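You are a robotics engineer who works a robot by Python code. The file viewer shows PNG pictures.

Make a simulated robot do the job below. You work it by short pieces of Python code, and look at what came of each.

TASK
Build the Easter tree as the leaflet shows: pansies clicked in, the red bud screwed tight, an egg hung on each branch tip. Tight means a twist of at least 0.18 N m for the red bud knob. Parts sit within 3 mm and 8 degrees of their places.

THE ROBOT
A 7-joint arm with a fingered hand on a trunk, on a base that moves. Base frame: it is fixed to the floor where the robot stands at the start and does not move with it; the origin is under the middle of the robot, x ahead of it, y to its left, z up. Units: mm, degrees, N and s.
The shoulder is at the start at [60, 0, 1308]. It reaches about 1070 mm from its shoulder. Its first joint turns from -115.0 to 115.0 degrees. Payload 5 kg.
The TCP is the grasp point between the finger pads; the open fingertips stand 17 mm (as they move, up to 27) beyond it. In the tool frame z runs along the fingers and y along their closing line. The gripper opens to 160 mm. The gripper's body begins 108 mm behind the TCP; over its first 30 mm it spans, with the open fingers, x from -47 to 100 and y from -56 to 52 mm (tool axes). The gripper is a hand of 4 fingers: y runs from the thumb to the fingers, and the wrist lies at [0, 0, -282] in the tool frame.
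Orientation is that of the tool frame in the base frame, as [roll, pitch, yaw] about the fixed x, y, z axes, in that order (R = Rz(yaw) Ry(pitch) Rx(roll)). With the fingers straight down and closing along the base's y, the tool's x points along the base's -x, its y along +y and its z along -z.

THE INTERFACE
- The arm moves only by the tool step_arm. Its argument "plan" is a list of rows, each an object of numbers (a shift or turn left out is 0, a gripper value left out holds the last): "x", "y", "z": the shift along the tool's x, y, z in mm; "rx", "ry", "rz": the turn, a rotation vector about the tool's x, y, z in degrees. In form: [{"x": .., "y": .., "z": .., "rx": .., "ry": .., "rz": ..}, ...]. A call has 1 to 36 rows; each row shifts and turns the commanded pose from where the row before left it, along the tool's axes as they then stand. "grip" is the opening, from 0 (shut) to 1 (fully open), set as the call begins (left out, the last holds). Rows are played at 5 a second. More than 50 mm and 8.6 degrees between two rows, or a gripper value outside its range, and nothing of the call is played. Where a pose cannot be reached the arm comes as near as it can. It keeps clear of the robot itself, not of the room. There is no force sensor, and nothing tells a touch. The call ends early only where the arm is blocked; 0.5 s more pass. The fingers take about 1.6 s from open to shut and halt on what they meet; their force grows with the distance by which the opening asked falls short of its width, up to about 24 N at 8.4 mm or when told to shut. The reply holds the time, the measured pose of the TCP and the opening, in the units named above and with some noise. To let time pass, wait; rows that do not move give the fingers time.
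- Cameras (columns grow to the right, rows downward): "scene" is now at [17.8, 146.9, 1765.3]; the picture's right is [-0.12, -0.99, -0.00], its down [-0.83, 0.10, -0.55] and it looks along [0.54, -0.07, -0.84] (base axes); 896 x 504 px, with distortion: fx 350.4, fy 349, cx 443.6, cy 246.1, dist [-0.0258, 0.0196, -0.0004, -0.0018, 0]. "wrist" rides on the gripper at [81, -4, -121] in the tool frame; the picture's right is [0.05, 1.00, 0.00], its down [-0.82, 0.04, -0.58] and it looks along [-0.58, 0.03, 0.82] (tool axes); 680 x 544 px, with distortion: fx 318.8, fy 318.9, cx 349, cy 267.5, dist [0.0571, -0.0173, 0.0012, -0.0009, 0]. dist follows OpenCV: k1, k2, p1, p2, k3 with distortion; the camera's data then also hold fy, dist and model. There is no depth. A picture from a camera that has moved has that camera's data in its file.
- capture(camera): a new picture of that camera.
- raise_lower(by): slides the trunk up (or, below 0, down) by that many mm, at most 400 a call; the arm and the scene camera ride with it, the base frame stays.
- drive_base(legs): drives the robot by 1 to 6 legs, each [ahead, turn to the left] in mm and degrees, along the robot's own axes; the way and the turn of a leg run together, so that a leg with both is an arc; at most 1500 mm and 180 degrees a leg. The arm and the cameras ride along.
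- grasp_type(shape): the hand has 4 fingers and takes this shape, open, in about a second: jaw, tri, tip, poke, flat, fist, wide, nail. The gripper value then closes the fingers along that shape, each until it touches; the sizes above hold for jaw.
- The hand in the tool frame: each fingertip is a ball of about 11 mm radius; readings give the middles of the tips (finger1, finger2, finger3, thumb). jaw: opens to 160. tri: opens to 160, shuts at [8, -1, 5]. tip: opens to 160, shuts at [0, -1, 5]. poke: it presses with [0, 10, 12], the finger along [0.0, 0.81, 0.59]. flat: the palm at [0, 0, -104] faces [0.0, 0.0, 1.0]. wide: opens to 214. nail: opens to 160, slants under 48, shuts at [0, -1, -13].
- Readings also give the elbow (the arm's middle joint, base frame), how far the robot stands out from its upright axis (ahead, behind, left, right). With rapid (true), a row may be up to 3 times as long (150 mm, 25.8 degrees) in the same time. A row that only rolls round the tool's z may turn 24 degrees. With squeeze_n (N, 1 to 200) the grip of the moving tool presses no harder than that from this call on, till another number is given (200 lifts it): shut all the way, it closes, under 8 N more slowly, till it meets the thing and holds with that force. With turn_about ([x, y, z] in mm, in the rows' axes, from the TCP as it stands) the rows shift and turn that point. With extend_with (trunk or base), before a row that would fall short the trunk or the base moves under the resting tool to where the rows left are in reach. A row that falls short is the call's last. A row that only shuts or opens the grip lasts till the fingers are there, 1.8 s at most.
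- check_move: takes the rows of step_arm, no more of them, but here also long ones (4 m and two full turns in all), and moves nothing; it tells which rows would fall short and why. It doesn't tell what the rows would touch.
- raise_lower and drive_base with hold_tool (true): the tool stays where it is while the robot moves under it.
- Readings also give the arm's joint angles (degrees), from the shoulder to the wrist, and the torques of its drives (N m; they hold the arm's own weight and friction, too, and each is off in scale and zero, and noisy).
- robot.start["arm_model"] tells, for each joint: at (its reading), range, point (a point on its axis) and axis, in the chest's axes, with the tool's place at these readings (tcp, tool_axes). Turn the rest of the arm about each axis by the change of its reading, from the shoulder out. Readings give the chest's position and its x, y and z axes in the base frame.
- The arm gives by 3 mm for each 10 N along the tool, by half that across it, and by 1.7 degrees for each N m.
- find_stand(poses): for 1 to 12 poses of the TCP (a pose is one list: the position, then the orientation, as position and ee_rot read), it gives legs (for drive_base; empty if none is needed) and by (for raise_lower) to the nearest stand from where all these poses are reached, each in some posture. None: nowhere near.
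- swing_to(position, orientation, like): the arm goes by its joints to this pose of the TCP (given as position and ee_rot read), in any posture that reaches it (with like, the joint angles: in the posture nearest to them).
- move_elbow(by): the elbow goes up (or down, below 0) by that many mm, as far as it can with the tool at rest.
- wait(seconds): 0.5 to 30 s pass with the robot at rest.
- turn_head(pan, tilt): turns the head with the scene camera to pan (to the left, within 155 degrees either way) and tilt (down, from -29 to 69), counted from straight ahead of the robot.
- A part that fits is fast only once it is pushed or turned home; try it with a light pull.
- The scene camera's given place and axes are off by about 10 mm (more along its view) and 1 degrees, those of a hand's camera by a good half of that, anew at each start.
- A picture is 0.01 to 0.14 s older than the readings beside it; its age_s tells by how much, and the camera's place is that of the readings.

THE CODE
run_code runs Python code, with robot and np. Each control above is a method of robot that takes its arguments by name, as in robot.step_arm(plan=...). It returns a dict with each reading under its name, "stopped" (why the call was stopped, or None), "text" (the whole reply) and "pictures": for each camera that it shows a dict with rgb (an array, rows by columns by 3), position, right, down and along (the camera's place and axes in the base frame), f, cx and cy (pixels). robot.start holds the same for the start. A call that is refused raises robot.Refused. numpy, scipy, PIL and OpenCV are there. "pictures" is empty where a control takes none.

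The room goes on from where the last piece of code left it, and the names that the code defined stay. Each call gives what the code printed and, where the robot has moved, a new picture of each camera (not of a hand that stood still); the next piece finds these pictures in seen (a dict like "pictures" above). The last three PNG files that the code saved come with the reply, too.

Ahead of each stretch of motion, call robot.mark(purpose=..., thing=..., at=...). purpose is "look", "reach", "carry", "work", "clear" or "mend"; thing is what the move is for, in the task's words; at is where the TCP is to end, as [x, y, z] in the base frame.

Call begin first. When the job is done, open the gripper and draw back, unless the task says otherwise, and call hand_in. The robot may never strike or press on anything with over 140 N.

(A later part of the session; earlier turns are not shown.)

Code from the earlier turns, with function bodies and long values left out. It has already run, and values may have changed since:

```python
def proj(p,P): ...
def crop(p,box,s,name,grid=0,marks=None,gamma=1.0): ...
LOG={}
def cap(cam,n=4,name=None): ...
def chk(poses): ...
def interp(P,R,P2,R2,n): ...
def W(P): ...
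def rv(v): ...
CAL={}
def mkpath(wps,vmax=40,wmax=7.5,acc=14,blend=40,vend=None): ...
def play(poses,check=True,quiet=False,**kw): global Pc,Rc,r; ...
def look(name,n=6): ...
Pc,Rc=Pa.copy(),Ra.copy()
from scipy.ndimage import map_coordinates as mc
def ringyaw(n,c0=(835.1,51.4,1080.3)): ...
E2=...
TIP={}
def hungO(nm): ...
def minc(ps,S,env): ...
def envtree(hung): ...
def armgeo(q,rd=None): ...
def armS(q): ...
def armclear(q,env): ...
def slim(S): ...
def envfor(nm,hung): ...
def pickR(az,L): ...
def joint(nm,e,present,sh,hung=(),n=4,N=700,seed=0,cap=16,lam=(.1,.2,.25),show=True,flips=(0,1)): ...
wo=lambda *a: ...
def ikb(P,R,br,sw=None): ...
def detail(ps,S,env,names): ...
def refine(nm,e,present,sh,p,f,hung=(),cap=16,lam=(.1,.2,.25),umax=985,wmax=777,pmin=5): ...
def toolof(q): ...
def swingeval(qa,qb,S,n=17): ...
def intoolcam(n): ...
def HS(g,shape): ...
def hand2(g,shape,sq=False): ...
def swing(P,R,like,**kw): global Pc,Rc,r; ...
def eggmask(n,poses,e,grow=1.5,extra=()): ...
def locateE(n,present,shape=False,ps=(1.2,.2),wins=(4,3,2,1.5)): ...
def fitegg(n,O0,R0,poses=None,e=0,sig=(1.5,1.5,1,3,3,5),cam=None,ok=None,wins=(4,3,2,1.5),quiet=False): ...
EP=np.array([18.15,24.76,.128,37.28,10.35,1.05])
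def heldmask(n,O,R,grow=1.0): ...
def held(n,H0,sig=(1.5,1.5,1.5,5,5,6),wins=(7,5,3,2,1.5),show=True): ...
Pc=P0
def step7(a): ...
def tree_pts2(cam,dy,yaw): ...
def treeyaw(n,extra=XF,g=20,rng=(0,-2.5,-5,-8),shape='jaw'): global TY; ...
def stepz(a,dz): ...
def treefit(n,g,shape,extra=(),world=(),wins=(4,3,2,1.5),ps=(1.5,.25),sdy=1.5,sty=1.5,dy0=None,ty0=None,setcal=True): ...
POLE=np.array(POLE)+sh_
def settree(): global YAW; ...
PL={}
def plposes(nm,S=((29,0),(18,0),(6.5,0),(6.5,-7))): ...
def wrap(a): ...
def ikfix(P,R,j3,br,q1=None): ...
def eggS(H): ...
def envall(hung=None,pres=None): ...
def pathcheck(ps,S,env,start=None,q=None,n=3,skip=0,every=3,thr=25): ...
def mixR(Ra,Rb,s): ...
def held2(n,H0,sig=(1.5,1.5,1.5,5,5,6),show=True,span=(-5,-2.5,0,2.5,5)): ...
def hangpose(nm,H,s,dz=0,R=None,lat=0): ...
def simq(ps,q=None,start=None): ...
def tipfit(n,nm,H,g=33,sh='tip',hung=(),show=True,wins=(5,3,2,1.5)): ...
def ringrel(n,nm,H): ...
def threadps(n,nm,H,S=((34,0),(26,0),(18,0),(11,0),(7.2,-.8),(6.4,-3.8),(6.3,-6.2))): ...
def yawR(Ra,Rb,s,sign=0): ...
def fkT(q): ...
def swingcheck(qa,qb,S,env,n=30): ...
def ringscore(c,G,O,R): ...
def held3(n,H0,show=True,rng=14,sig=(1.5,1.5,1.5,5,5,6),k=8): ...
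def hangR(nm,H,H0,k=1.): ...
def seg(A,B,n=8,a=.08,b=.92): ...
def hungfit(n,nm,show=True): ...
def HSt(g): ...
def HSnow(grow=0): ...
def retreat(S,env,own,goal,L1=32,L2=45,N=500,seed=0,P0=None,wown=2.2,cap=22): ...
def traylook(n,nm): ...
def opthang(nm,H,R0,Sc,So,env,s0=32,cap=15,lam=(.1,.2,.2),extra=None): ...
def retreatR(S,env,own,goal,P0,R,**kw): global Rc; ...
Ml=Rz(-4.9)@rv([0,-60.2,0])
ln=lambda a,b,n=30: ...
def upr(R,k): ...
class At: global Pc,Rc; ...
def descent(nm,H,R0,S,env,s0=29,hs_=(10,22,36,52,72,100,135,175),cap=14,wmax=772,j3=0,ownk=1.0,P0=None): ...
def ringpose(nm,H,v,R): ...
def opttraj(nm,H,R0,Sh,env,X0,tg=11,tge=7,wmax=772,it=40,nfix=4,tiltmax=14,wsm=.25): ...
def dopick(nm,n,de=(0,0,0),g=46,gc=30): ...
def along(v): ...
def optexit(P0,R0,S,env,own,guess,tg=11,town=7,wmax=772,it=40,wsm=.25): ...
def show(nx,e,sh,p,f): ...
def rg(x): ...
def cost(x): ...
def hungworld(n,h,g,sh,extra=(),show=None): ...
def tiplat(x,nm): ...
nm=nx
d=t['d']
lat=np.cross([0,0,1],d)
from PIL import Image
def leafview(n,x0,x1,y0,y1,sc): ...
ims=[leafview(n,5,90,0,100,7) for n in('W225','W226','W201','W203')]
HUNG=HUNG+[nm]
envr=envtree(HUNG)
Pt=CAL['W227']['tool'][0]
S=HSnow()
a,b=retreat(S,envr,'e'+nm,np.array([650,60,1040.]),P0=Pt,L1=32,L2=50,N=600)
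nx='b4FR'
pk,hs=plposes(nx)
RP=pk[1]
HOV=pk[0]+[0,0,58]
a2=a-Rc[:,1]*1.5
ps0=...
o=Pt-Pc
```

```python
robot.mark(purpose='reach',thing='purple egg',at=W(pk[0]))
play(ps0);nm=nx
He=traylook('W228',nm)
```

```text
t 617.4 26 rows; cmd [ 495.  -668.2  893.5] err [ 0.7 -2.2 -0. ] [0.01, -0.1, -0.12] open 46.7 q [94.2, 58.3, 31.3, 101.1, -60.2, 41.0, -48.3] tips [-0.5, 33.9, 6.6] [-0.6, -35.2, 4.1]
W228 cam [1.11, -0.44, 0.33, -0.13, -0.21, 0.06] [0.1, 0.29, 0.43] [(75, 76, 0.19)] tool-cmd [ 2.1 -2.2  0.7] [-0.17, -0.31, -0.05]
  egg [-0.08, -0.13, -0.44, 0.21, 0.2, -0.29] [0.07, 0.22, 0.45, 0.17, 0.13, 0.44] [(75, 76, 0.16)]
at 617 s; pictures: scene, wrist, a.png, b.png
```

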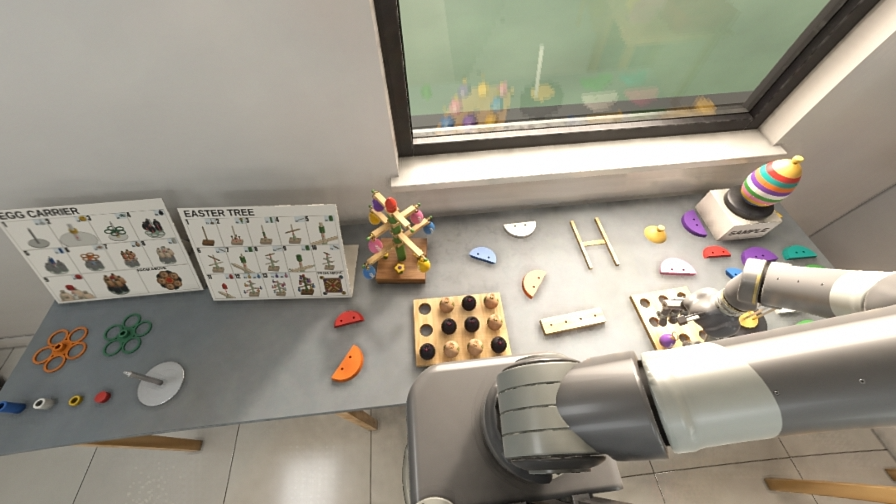

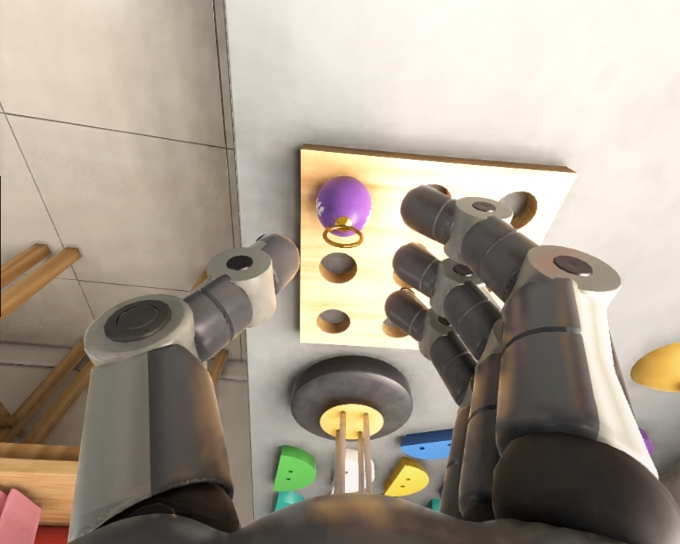

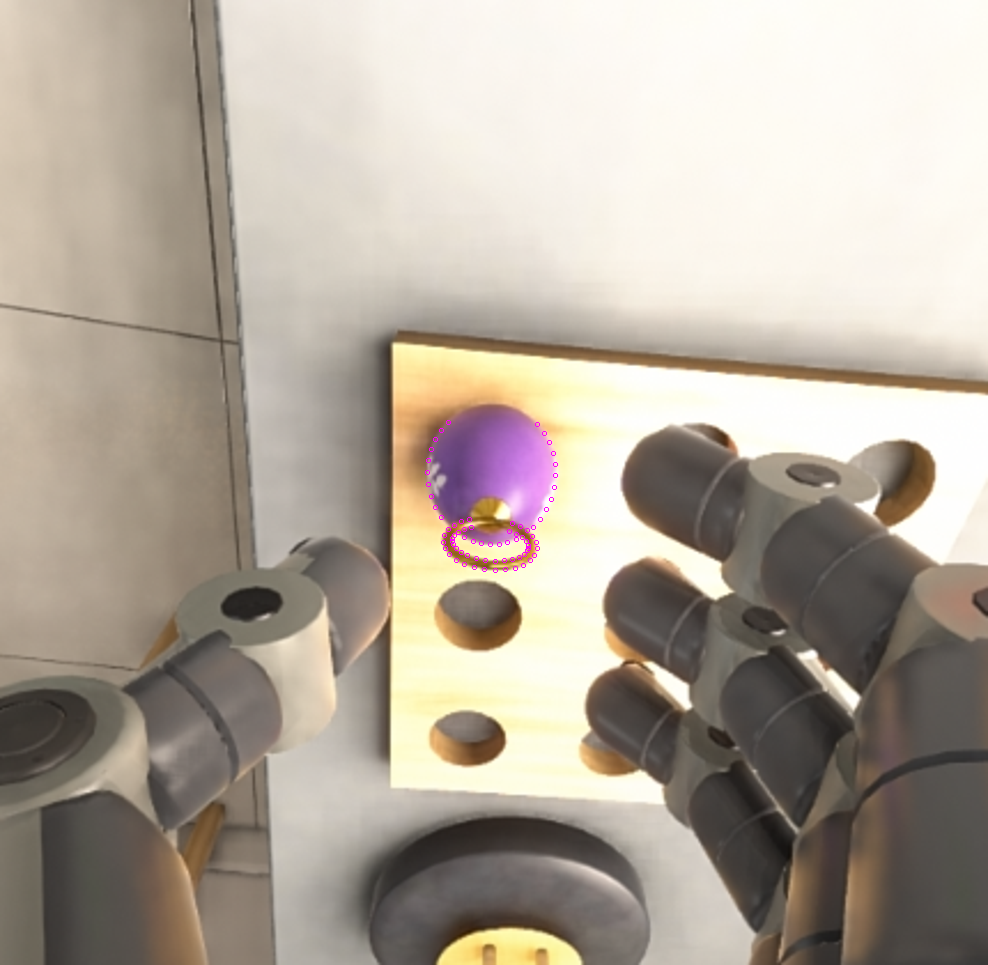

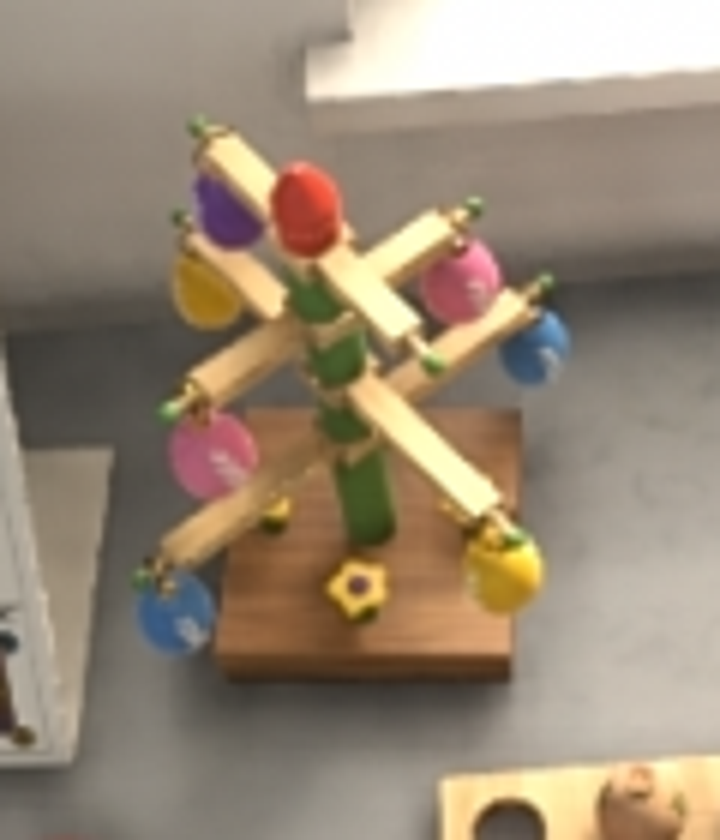

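```python
pk,H0=dopick(nm,'W228',(0,0,0),g=None)
look('W229');print(H0[0],H0[0]+H0[1][:,2]*EP[3]);H=held3('W229',H0,rng=10)
PL[nm]=PL[nm][:3]+(0,)
PRES=[];t=TIP[nm];d=t['d'];lat=np.cross([0,0,1],d);B=np.array([d,lat,[0,0,1]]);RP=pk[1];envp=envtree(HUNG)
RH=hangR(nm,H,H0,.8);hp=[hangpose(nm,H,s,dz,RH) for s,dz in((36,0),(18,0),(6.5,0),(6.5,-6))];print(detail(hp,HS(32,'jaw'),envp,0),np.round(B@RH@H[1],2).tolist())
PRE=hp[0][0];SE=np.vstack([HS(32,'jaw'),eggS(H)]);print(PRE)
ps1=mkpath([(Pc+[0,0,90],RP,40),((640,-330,1030),yawR(RP,RH,.5),150),(PRE+d*42+lat*35+[0,0,18],yawR(RP,RH,.97),35),(PRE+d*12+[0,0,2],RH,8),(PRE,RH)],vmax=45,wmax=8,vend=6)
q=pathcheck(ps1,SE,envall(),skip=1,every=4,thr=40);print(chk(ps1[::2]+hp[2:]))
```

```text
t 618.8 6 rows; cmd [ 492.9 -666.1  834.8] err [ 1.6 -0.1  0.1] [0.01, -0.1, -0.12] open 46.7 q [91.9, 65.0, 27.8, 98.3, -63.6, 36.3, -43.7] tips [-0.5, 33.9, 6.6] [-0.6, -35.2, 4.1]
t 620.1 1 rows; cmd [ 492.9 -666.1  834.8] err [ 1.4 -0.3  0.1] [-0.09, -0.11, -0.02] open 34.2 q [91.9, 65.0, 27.8, 98.3, -63.6, 36.2, -43.7] tips [0.5, 27.4, 6.2] [0.5, -29.5, 2.8]
[[29.7, 25.9, 5.7], [0.5, 27.4, 6.2], [-30.3, 26.0, 6.0], [0.5, -29.5, 2.8]]
[0.  0.2 8. ] [  0.    0.2 -29.3]
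  held O [-0.8  0.2  6.5] ring [ -1.1  -0.9 -30.8] axis [1.0, 0.024, -0.008] [(76, 76, 0.25)] [0.17, 0.07, 0.25, 0.12, 0.19, 0.46] turn [-1.8  0.4 -0.6]
[(15.3, 'b4', 'pose2', [0, -39, -17, 17]), (23.3, 'b3', 'pose3', [-30, 24, 6, 11])] [[0.0, 1.0, -0.0], [-1.0, 0.0, 0.01], [0.01, 0.0, 1.0]]
[ 748.2   -9.5 1042.3]
24 rows; near: {'table': (18.6, 1), 'tray': (5.7, 1), 'b4': (9.1, 19), 'b2': (27.8, 23), 'eb2FR': (30.3, 22)}
    (0, [92, 64, 28, 99, -63, 37, -44], 567)
    (4, [94, 49, 36, 113, -62, 40, -50], 495)
    (8, [86, 39, 45, 130, -66, 38, -51], 400)
    (12, [72, 35, 58, 136, -66, 43, -56], 366)
    (16, [51, 39, 64, 130, -69, 52, -67], 399)
    (20, [34, 45, 63, 122, -73, 58, -75], 448)
    (23, [30, 47, 61, 119, -74, 59, -75], 466)
every row is in reach
at 620 s; pictures: scene, wrist, b.png
```

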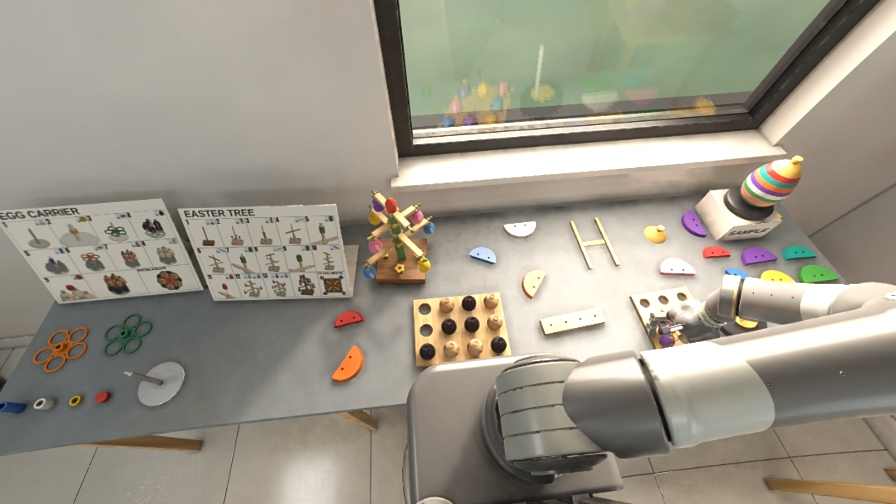

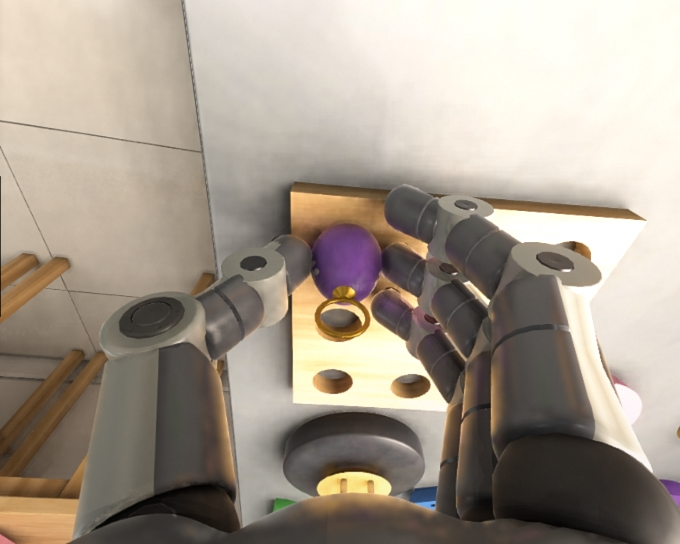

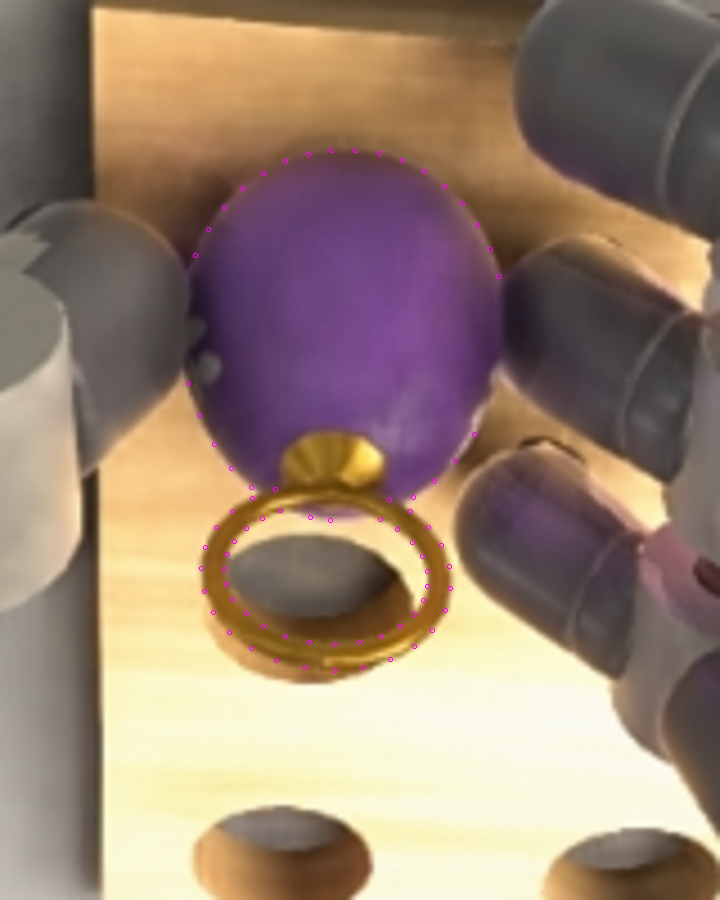

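```python
ps1=mkpath([(Pc+[0,0,90],RP,40),((640,-330,1030),yawR(RP,RH,.5),150),(PRE+d*58+lat*15+[0,0,10],yawR(RP,RH,.97),35),(PRE,RH)],vmax=45,wmax=8,vend=6)
q=pathcheck(ps1,SE,envall(),skip=1,every=40,thr=40);print([detail([p],SE,{'b4':E2['b4']},0)[:1] for p in ps1[-7:]])
assert minc(ps1[-10:-2],HS(32,'jaw'),{'b4':E2['b4']})[0]>14
robot.mark(purpose='carry',thing='purple egg',at=W(hp[-1][0]))
play(ps1)
look('W230');H=held3('W230',H,rng=4,k=3);x=tipfit('W230',nm,H,g=32,sh='jaw',hung=HUNG);print(tiplat(x,nm))
```

```text
24 rows; near: {'table': (18.6, 1), 'tray': (5.7, 1), 'b4': (13.5, 23), 'b2': (27.8, 23), 'eb2FR': (30.3, 23)}
    (0, [92, 64, 28, 99, -63, 37, -44], 567)
    (23, [30, 47, 61, 119, -74, 59, -75], 466)
[[], [], [], [(20.9, 'b4', 'pose0', [-30, 37, -8, 14])], [(20.7, 'b4', 'pose0', [-1, 0, -5, 14])], [(15.2, 'b4', 'pose0', [-1, 0, -5, 14])], [(13.5, 'b4', 'pose0', [-1, 0, -5, 14])]]
t 625.3 24 rows; cmd [ 748.2   -9.5 1042.3] err [-0.2  0.8 -0.4] [0.06, -0.06, -0.2] open 34.0 q [29.6, 47.1, 61.1, 118.7, -74.2, 59.4, -74.7] tips [0.5, 27.4, 6.2] [0.5, -29.5, 2.8]
  held O [-1.9  0.1  7.6] ring [ -2.7  -0.8 -29.6] axis [0.998, 0.054, -0.02] [(76, 76, 0.26)] [0.19, 0.07, 0.28, 0.12, 0.21, 0.5] turn [0.4 0.7 1.7]
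W230 [-0.2, 0.27, -0.21, -0.03, -0.03, -0.01, -1.94] branch [-2.91, -3.6, -4.41, -5.81] [(148, 186, 0.22)] tool-cmd [-0.1  0.4 -0.6]
  ring (s,lat,dz) [34.4 -0.5 -1.7] axis [ 1. -0.  0.] egg up [-0. -0.  1.]
0.8279777775805345
at 625 s; pictures: scene, wrist, b.png, a.png
```

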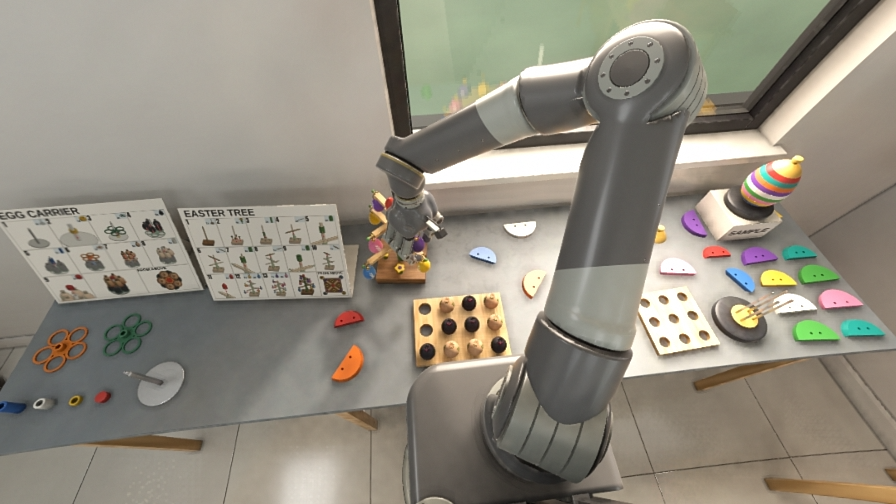

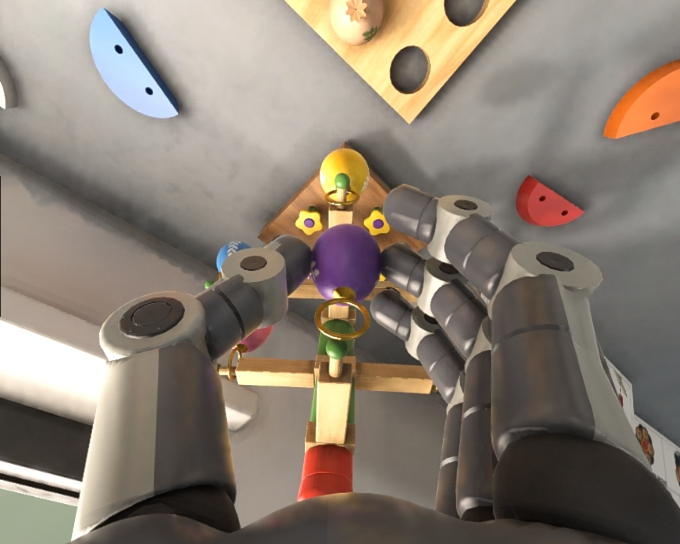

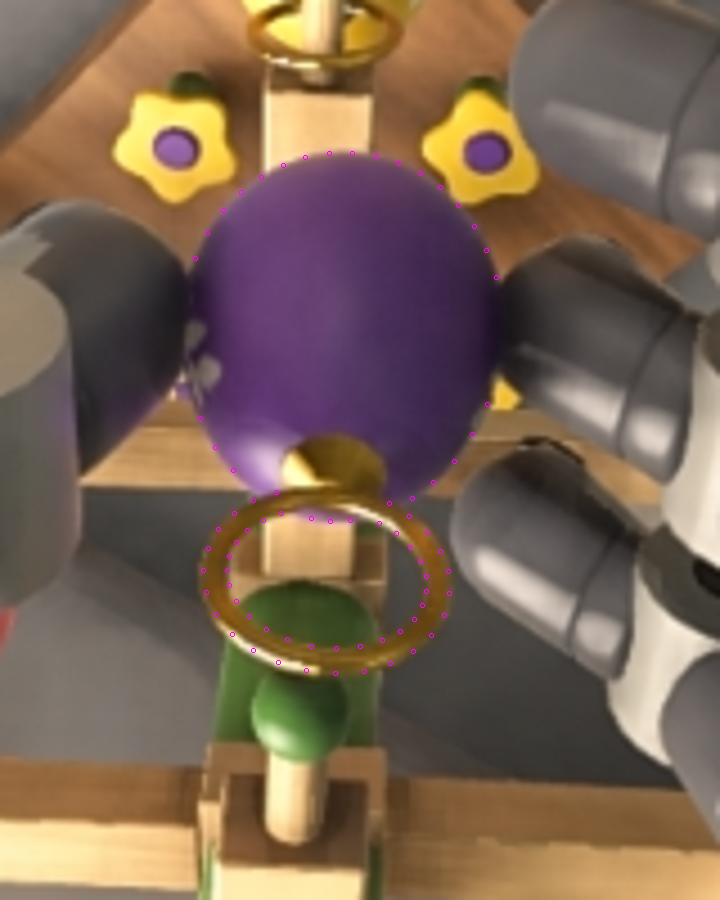

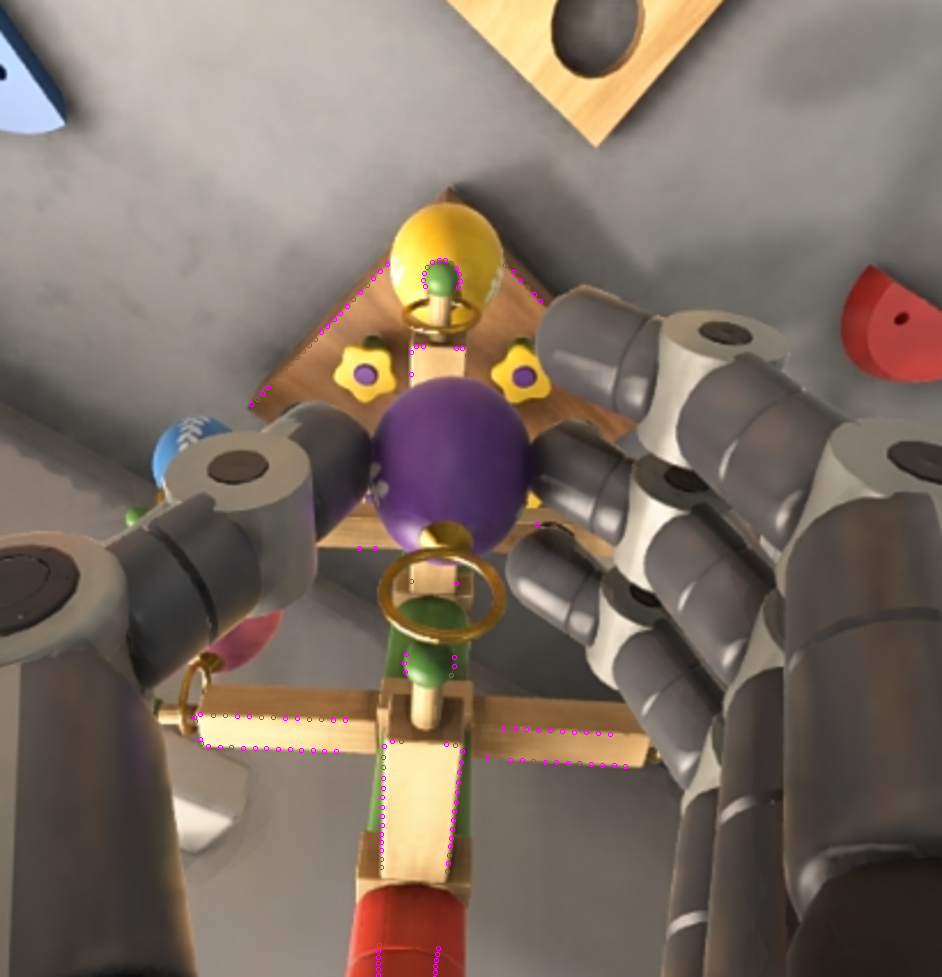

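```python
Hm=(H[0]+[.55,0,-.55],H[1]);SS=((30,0),(24,0),(17,0),(11,0),(7.2,-.7),(6.4,-3.4),(6.3,-5.2))
ps2=[(P+lat*tiplat(x,nm)*.7,R) for P,R in threadps('W230',nm,Hm,SS)];play(ps2)
look('W231');H2=held3('W231',Hm,rng=4,k=3);x=tipfit('W231',nm,H2,g=32,sh='jaw',hung=HUNG,show=False);print(tiplat(x,nm))
```

```text
t 627.2 7 rows; cmd [ 772.5    5.7 1038.3] err [-0.7  1.4  0. ] [0.04, -0.2, 0.4] open 34.0 q [26.1, 49.3, 59.3, 113.7, -74.2, 61.1, -77.0] tips [0.5, 27.4, 6.2] [0.5, -29.5, 2.8]
  held O [-1.  -0.1  6.3] ring [ -1.4  -0.9 -31. ] axis [1.0, 0.025, -0.011] [(72, 77, 0.3)] [0.19, 0.07, 0.3, 0.12, 0.22, 0.5] turn [ 0.2 -0.5 -1.7]
W231 [-0.08, 0.07, 0.21, 0.04, 0.03, -0.0, -2.03] branch [-2.99, -3.55, -4.43, -5.85] [(167, 197, 0.28)] tool-cmd [-0.3  0.5  0.3]
  ring (s,lat,dz) [ 7.2  0.4 -3.5] axis [1. 0. 0.] egg up [-0. -0.  1.]
0.7795037070706129
at 627 s; pictures: scene, wrist, b.png
```

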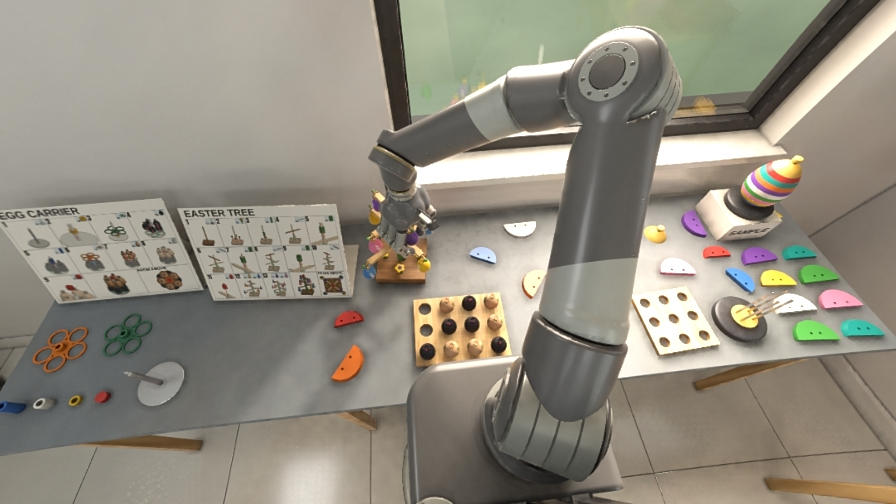

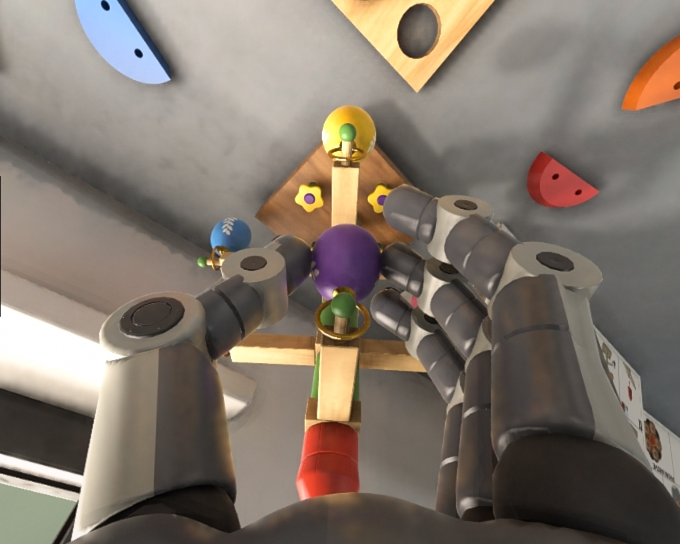

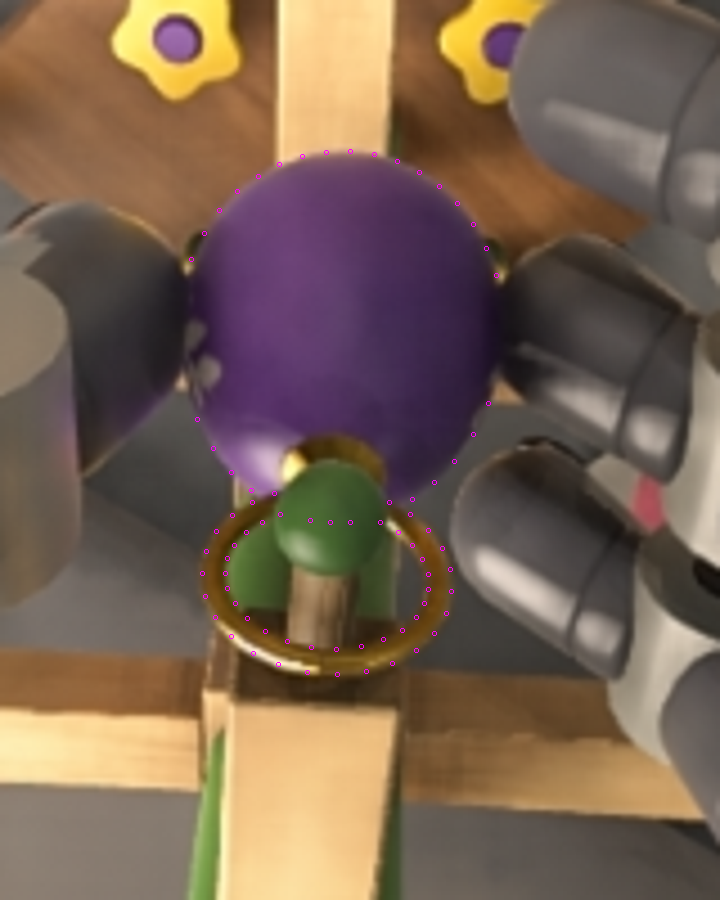

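```python
play([(Pc-d*.4+[0,0,-1.3],Rc)],check=False)
robot.mark(purpose='clear',thing='purple egg',at=W(Pc))
play([(Pc,Rc),(Pc,Rc)],grip=50/160,check=False)
look('W232');HUNG=HUNG+[nm]
x=tipfit('W232',nm,None,g=50,sh='jaw',hung=HUNG,show=False);hungfit('W232',nm)
hungworld('W232','b2FR',50,'jaw',show='a.png')
envr=envtree(HUNG);Pt=CAL['W232']['tool'][0];S=HSnow()
END=Pc+d*130+lat*40+[0,0,130]
ps0=mkpath([(Pc+d*22+[0,0,22],Rc,14),(Pc+d*55+[0,0,65],Rc,30),(END,Rc)],vmax=40,wmax=8,acc=11,vend=8)
o=Pt-Pc;q=pathcheck([(P+o,R) for P,R in ps0],S,envall(),start=(Pt,Rc),every=3,thr=40);print(chk(ps0),END)
```

```text
t 627.8 1 rows; cmd [ 772.9    5.9 1037. ] err [-1.5  0.4  0. ] [0.04, -0.2, 0.4] open 34.0 q [25.9, 49.5, 59.2, 113.6, -74.3, 61.1, -76.9] tips [0.5, 27.4, 6.2] [0.5, -29.5, 2.8]
t 629.2 2 rows; cmd [ 772.9    5.9 1037. ] err [-1.3  0.5 -0.3] [0.04, -0.2, 0.4] open 50.3 q [25.9, 49.5, 59.1, 113.5, -74.3, 61.1, -76.9] tips [0.2, 35.1, 7.3] [-0.2, -37.5, 3.7]
W232 [0.52, 0.37, 0.42, -0.03, 0.06, -0.01, -1.96] branch [-2.94, -3.55, -4.33, -5.88] [(183, 215, 0.31)] tool-cmd [0.1 0.7 0.3]
  held O [-1.1 -0.3  6.5] ring [ -1.2  -0.9 -30.8] axis [1.0, 0.018, -0.005] [(77, 84, 0.4)] [0.18, 0.06, 0.29, 0.11, 0.22, 0.51] turn [ 0.6 -0.1 -0.7]
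  hung ring [6.32, 0.5, -5.06] up [0.0, -0.01, 1.0] axis [1.0, 0.01, -0.0]
b2FR W232 ring [4.5, 0.2, -5.3] yaw 2.6 +- 0.4 tilt 0.3 [(78, 80, 0.29)]
10 rows; near: {'trunk': (33.4, 0), 'b3': (27.4, 0), 'b4': (18.1, 2), 'eb3FL': (35.7, 0), 'eb4FR': (6.0, 0)}
    (0, [26, 49, 59, 114, -74, 61, -77], 491)
    (3, [36, 41, 68, 121, -68, 62, -80], 453)
    (6, [56, 33, 82, 127, -61, 65, -91], 417)
    (9, [65, 32, 88, 129, -59, 67, -96], 408)
every row is in reach [ 687.6 -100.1 1167. ]
at 629 s; pictures: scene, wrist, b.png, a.png
```

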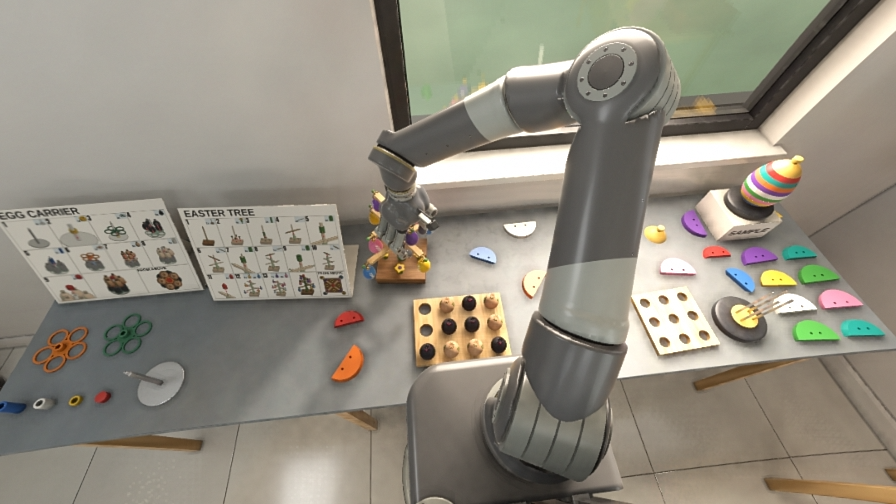

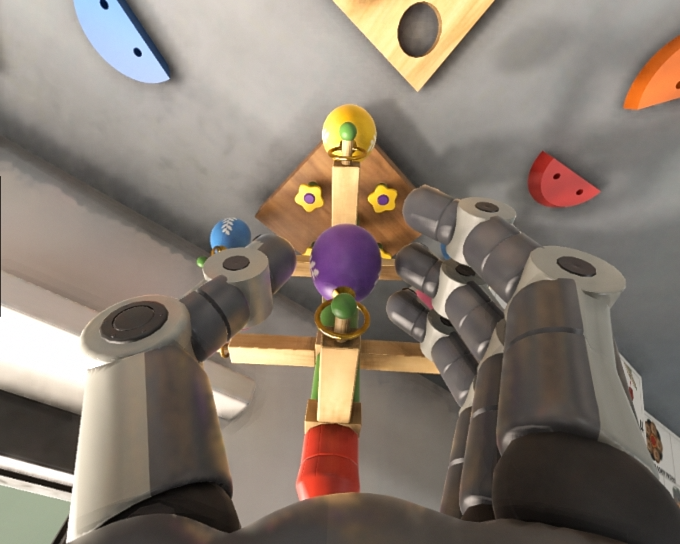

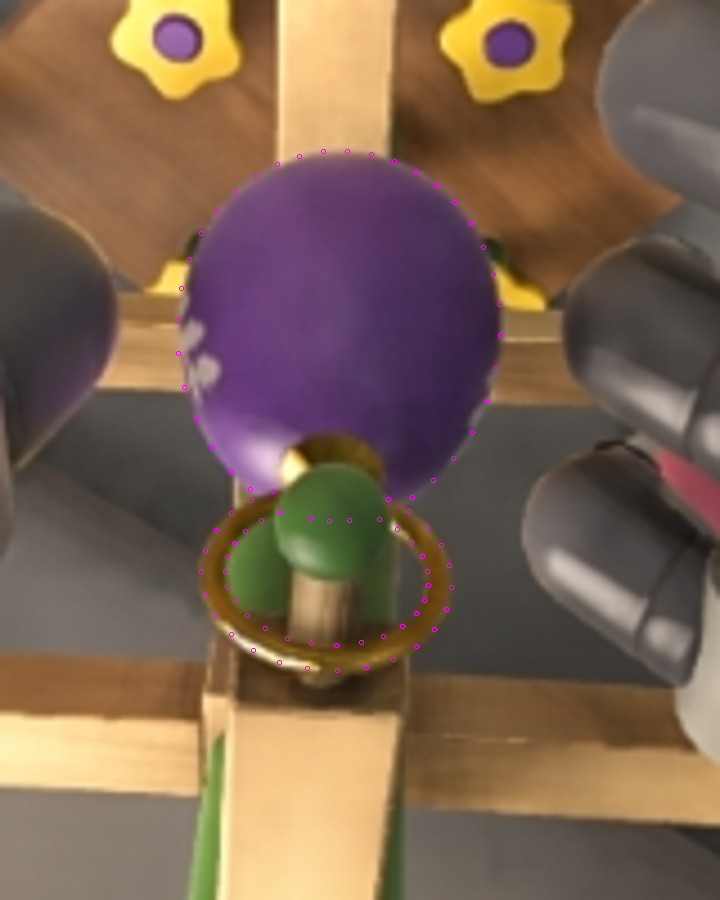

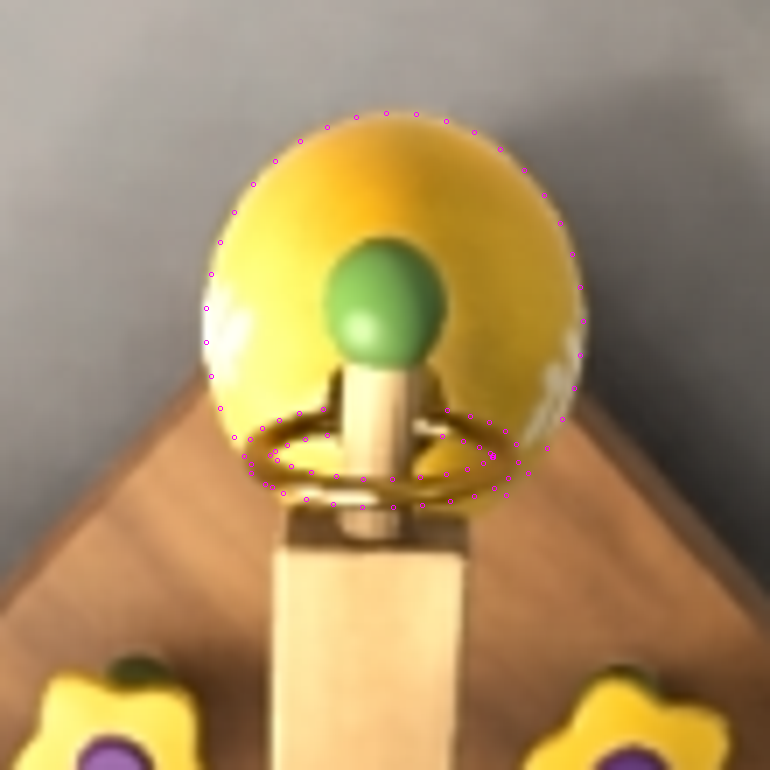

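```python
END=Pc+d*110+lat*70+[0,0,110];RE=rv([0,0,12])@Rc
ps0=mkpath([(Pc+d*22+[0,0,22],Rc,14),(Pc+d*55+[0,0,62],Rc,30),(END,RE)],vmax=40,wmax=8,acc=11,vend=8)
ok=True
for g in(50,80,120,160):
    c=minc([(P+o,R) for P,R in interp(Pc,Rc,*ps0[0],2)+ps0],HS(g,'jaw'),{k:v for k,v in envall().items() if k!='e'+nm});print(g,c);ok&=c[0]>15
q=pathcheck(ps0,HS(100,'jaw'),envall(),every=3,thr=40)
assert ok
robot.mark(purpose='clear',thing='Easter tree',at=W(END))
play(ps0,grip=1.0)
look('W233',8);cap('scene',8,'S233');crop(LOG['S233'],(340,170,460,310),7,'b.png');crop(CAL['W233'],(140,60,560,490),2.4,'a.png')
```

```text
50 (np.float64(9.050255103492159), 'b4')
80 (np.float64(9.050255103492159), 'b4')
120 (np.float64(9.050255103492159), 'b4')
160 (np.float64(9.050255103492159), 'b4')
9 rows; near: {'trunk': (28.6, 0), 'b3': (24.6, 0), 'b4': (6.7, 3), 'eb3FL': (28.9, 0), 'eb4FR': (2.5, 1)}
    (0, [27, 49, 60, 114, -74, 61, -77], 490)
    (3, [39, 40, 69, 122, -68, 63, -83], 446)
    (6, [56, 36, 79, 125, -64, 66, -104], 431)
    (8, [59, 36, 81, 125, -64, 67, -108], 430)
Traceback (most recent call last):
  File "code388", line 7, in <module>
    assert ok
           ^^
AssertionError
at 629 s; pictures: none, as the robot has not moved
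```

```python
END=Pc+d*125+lat*35+[0,0,115]
ps0=mkpath([(Pc+d*24+[0,0,22],Rc,14),(Pc+d*70+[0,0,70],Rc,25),(END,Rc)],vmax=40,wmax=8,acc=11,vend=8)
ok=True;fine=[];prev=(Pc,Rc)
for p in ps0: fine+=interp(*prev,*p,3);prev=p
for g in(50,80,120,160):
    c=minc([(P+o,R) for P,R in fine],HS(g,'jaw'),{k:v for k,v in envall().items() if k!='e'+nm});print(g,c);ok&=c[0]>15
c=minc([(P+o,R) for P,R in fine],HS(50,'jaw'),{'e':envall()['e'+nm]});print(c,np.round(simq(ps0)[-1]))
assert ok and c[0]>4
robot.mark(purpose='clear',thing='Easter tree',at=W(END))
play(ps0,grip=1.0)
look('W233',8);cap('scene',8,'S233');crop(LOG['S233'],(340,170,460,310),7,'b.png');crop(CAL['W233'],(140,60,560,490),2.4,'a.png')
```

```text
50 (np.float64(8.904291878342278), 'b4')
80 (np.float64(8.904291878342278), 'b4')
120 (np.float64(8.904291878342278), 'b4')
160 (np.float64(8.904291878342278), 'b4')
(np.float64(2.7599095141460026), 'e') [ 61.  33.  85. 129. -60.  65. -93.]
Traceback (most recent call last):
  File "code389", line 8, in <module>
    assert ok and c[0]>4
           ^^^^^^^^^^^^^
AssertionError
at 629 s; pictures: none, as the robot has not moved
```

```python
Ho=lambda g:np.vstack(list(hand2(g,'jaw').values()));ok=True
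for g in(50,80,120,160):
    c=minc([(P+o,R) for P,R in fine],Ho(g),{k:v for k,v in envall().items() if k!='e'+nm});print(g,c);ok&=c[0]>15
c=minc([(P+o,R) for P,R in fine],Ho(50),{'e':envall()['e'+nm]});print(c)
assert ok and c[0]>4
robot.mark(purpose='clear',thing='Easter tree',at=W(END))
play(ps0,grip=1.0)
look('W233',8);cap('scene',8,'S233');crop(LOG['S233'],(340,170,460,310),7,'b.png');crop(CAL['W233'],(140,60,560,490),2.4,'a.png')
```

```text
50 (np.float64(19.73148705269841), 'b4')
80 (np.float64(27.548532270962554), 'b3')
120 (np.float64(26.32837710447803), 'eb3FL')
160 (np.float64(29.6836201326998), 'eb3FL')
(np.float64(6.683427636539022), 'e')
t 631.3 9 rows; cmd [ 689.   -93.2 1152. ] err [0.  1.7 0.7] [0.1, -0.28, 0.4] open 159.0 q [61.5, 32.7, 85.5, 129.4, -60.3, 64.8, -92.9] tips [0.6, 91.1, 5.5] [-0.5, -92.7, 4.3]
at 631 s; pictures: scene, wrist, b.png, a.png
```

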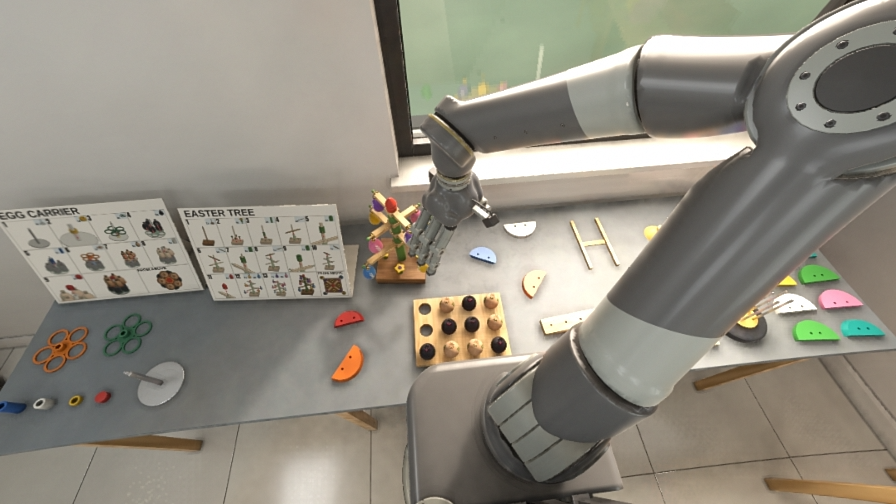

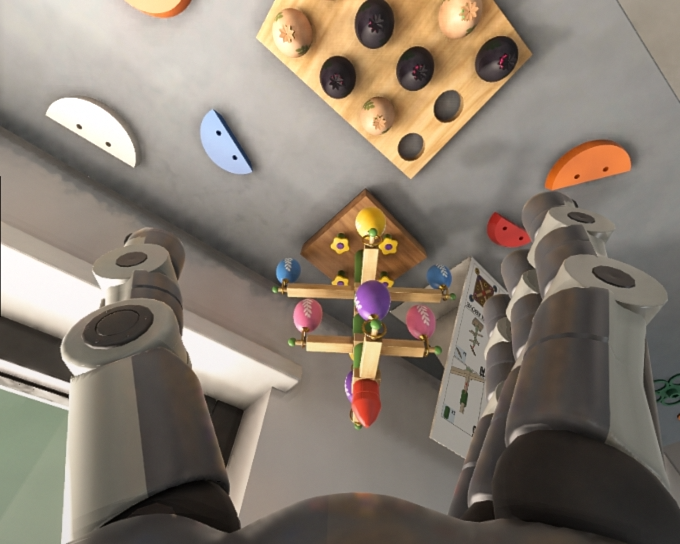

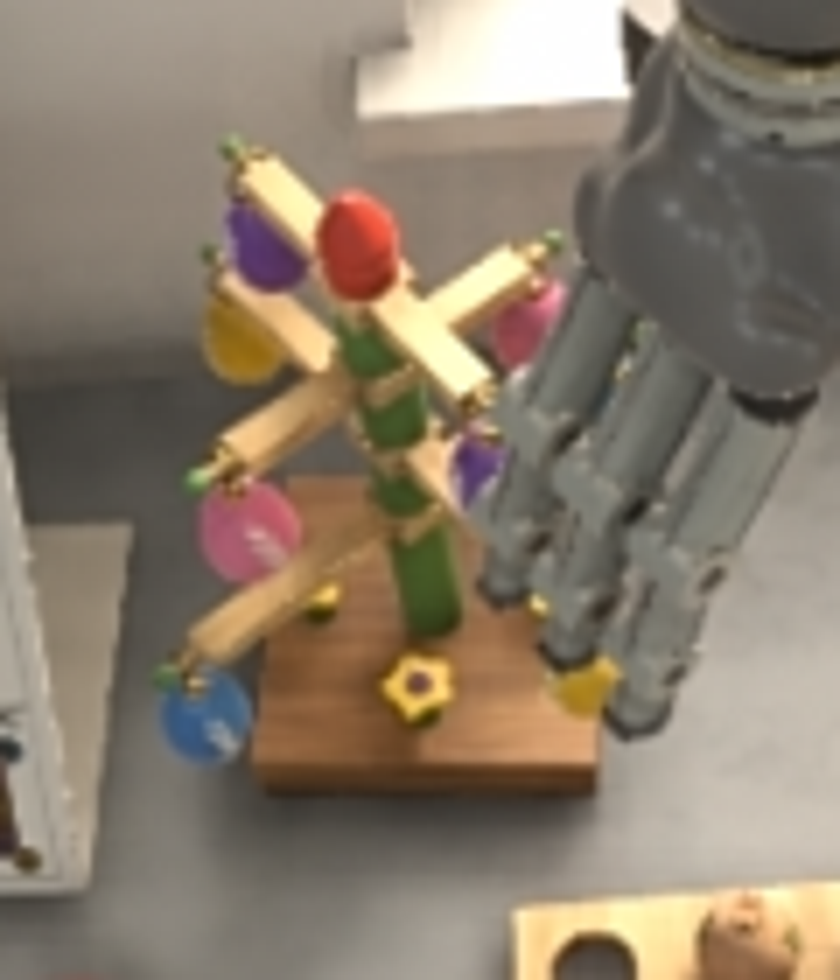

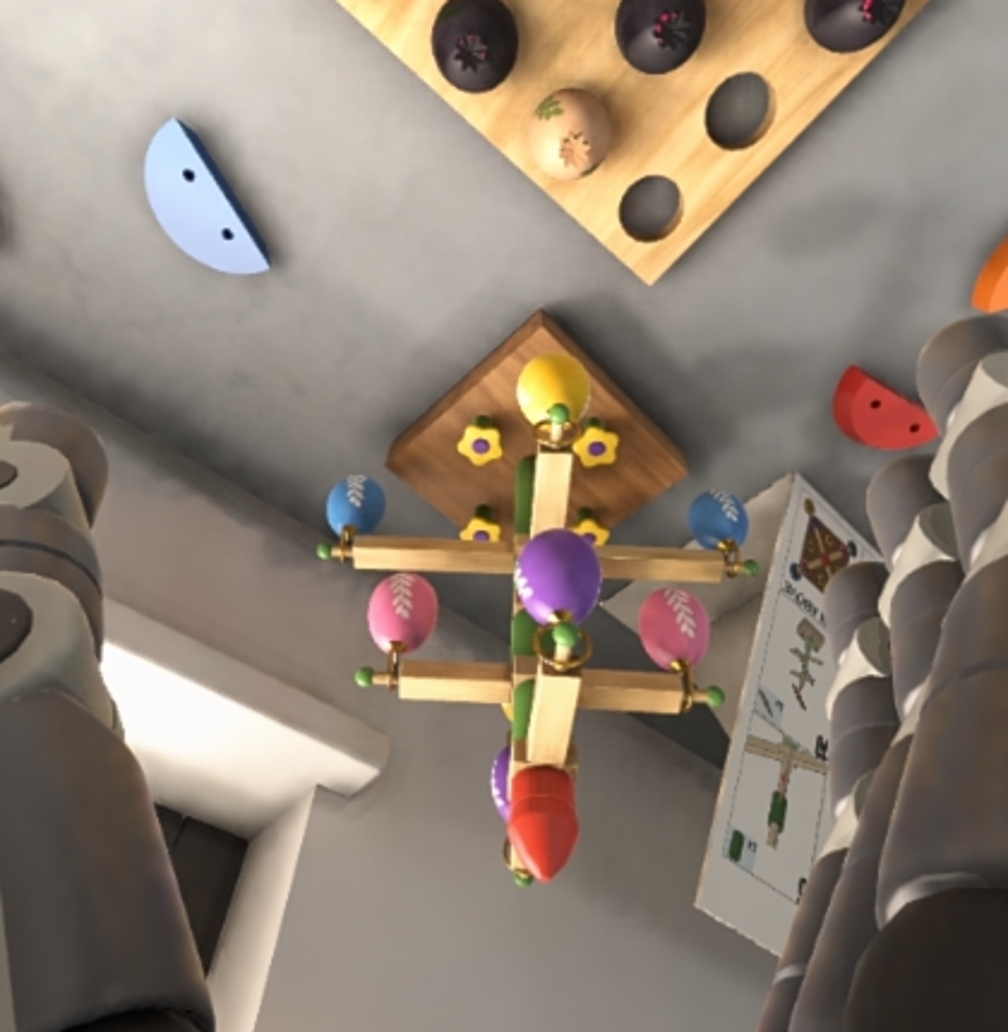

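```python
x,uv=treefit('W233',160,'jaw',world=np.vstack([eggS(hungO(h)) for h in HUNG]),sdy=1,sty=1,wins=(4,3,2,1.5))
print('branch turn against the base',np.round(x[7:],1))
for h in HUNG:
    try: hungworld('W233',h,160,'jaw')
    except Exception as ex: print(h,'no fit')
print('hand to tree',minc([(Pc,Rc)],Ho(160),envall()))
crop(CAL['W233'],(260,190,480,440),4.2,'a.png')
p0=robot.start['pictures']['scene'] if 'pictures' in robot.start else None
print([k for k in LOG if k.startswith('S')][:12])
```

```text
W233 [-0.49, 0.14, 0.18, 0.13, -0.0, 0.0, -2.09] branch [-2.91, -3.4, -4.33, -5.58] [(359, 378, 0.24)] tool-cmd [-0.2  1.1  0.2]
branch turn against the base [-0.8 -1.3 -2.2 -3.5]
b2FR W233 ring [4.3, 0.0, -5.6] yaw 3.9 +- 1.0 tilt 0.4 [(82, 83, 0.4)]
b1BR W233 ring [7.1, -0.2, -5.8] yaw -2.9 +- 1.1 tilt 2.0 [(74, 77, 0.18)]
b1FL W233 ring [7.8, 0.3, -6.0] yaw -0.8 +- 1.1 tilt 2.4 [(74, 75, 0.33)]
b2BL hidden
b3BR W233 ring [5.2, -2.0, -5.9] yaw -3.4 +- 0.8 tilt 2.5 [(78, 82, 0.35)]
b4BL hidden
b3FL W233 ring [4.3, -1.0, -5.8] yaw -3.5 +- 1.2 tilt 2.3 [(74, 78, 0.42)]
b4FR W233 ring [5.3, 0.5, -5.6] yaw -0.1 +- 1.4 tilt 0.6 [(76, 78, 0.41)]
hand to tree (np.float64(110.07001080115539), 'b4')
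['S2', 'S3', 'S1', 'S4', 'S5', 'S6', 'S7', 'S8', 'S9', 'S10', 'S194', 'SW199']
at 631 s; pictures: a.png
```

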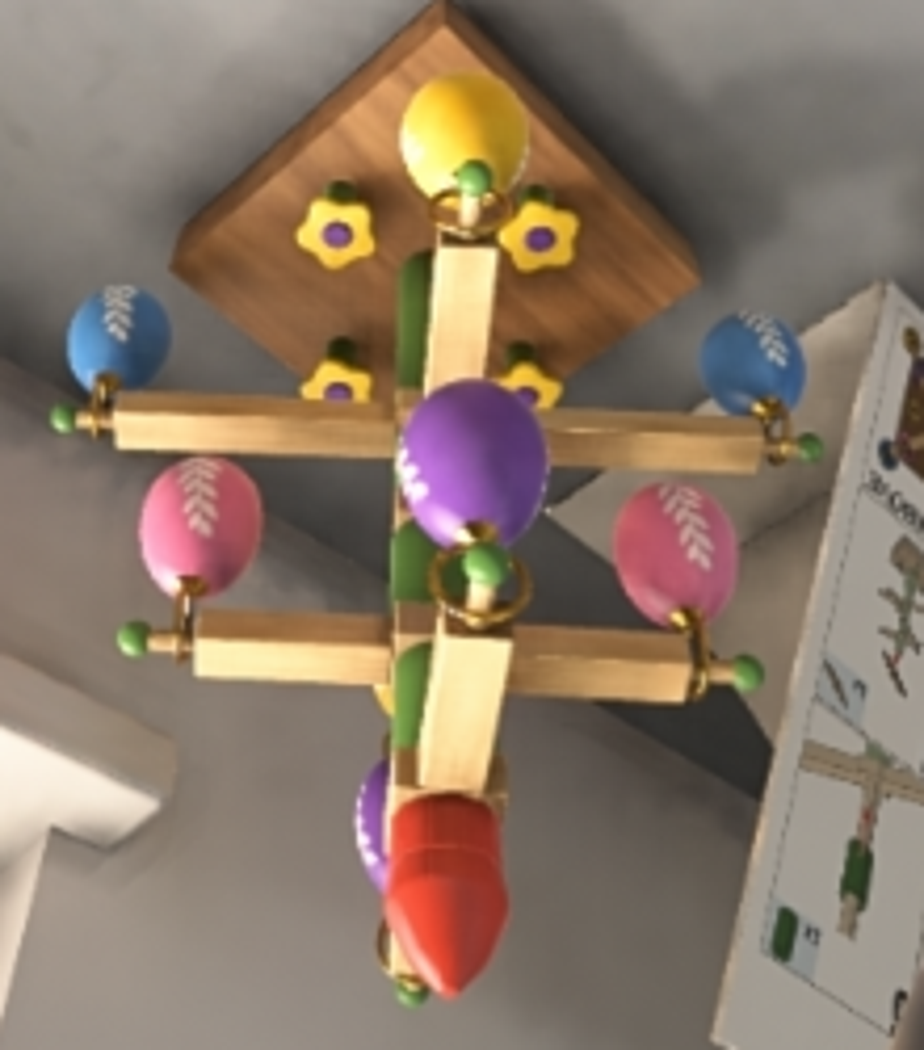

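```python
c0=(POLE[0]-.25,POLE[1]+.35,1080.3)
for n in('W188','W220','W221','W222','W230','W231','W232','W233'):
    print(n,LOG[n]['read']['time'],[float(v) for v in ringyaw(n,c0=c0)])
def facetmarks(n,y):
    a=np.radians(y+np.arange(0,360,30));P=np.c_[c0[0]+13.7*np.cos(a),c0[1]+13.7*np.sin(a),np.full(12,1093.2)];c=CAL[n]
    k=((P-np.r_[c0[:2],1093.2])*(c['position']-P)).sum(1)>0;return proj(c,P[k])
crop(CAL['W232'],(290,405,380,500),9,'a.png',marks=facetmarks('W232',15));crop(CAL['W188'],(300,205,390,300),9,'b.png',marks=facetmarks('W188',15));crop(CAL['W222'],(280,405,370,500),9,'c.png',marks=facetmarks('W222',15),gamma=.8)
```

```text
W188 470.7 [15.0, 8.3, 0.5, -0.5, 5.5, 4.5]
W220 590.9 [11.5, 2.1, 1.0, -0.75, 9.3, 9.0]
W221 592.6 [15.0, 5.6, 1.0, -0.75, 9.9, 9.2]
W222 594.0 [15.5, 6.1, 1.0, -1.0, 8.6, 8.2]
W230 625.3 [14.0, 8.6, -0.5, -1.5, 5.0, 4.6]
W231 627.2 [14.0, 8.1, -0.5, -1.5, 4.5, 4.0]
W232 629.2 [14.0, 8.1, -1.0, -1.25, 4.2, 4.0]
W233 631.3 [17.5, 11.6, -1.0, -0.5, 1.6, 1.5]
at 631 s; pictures: a.png, b.png, c.png
```

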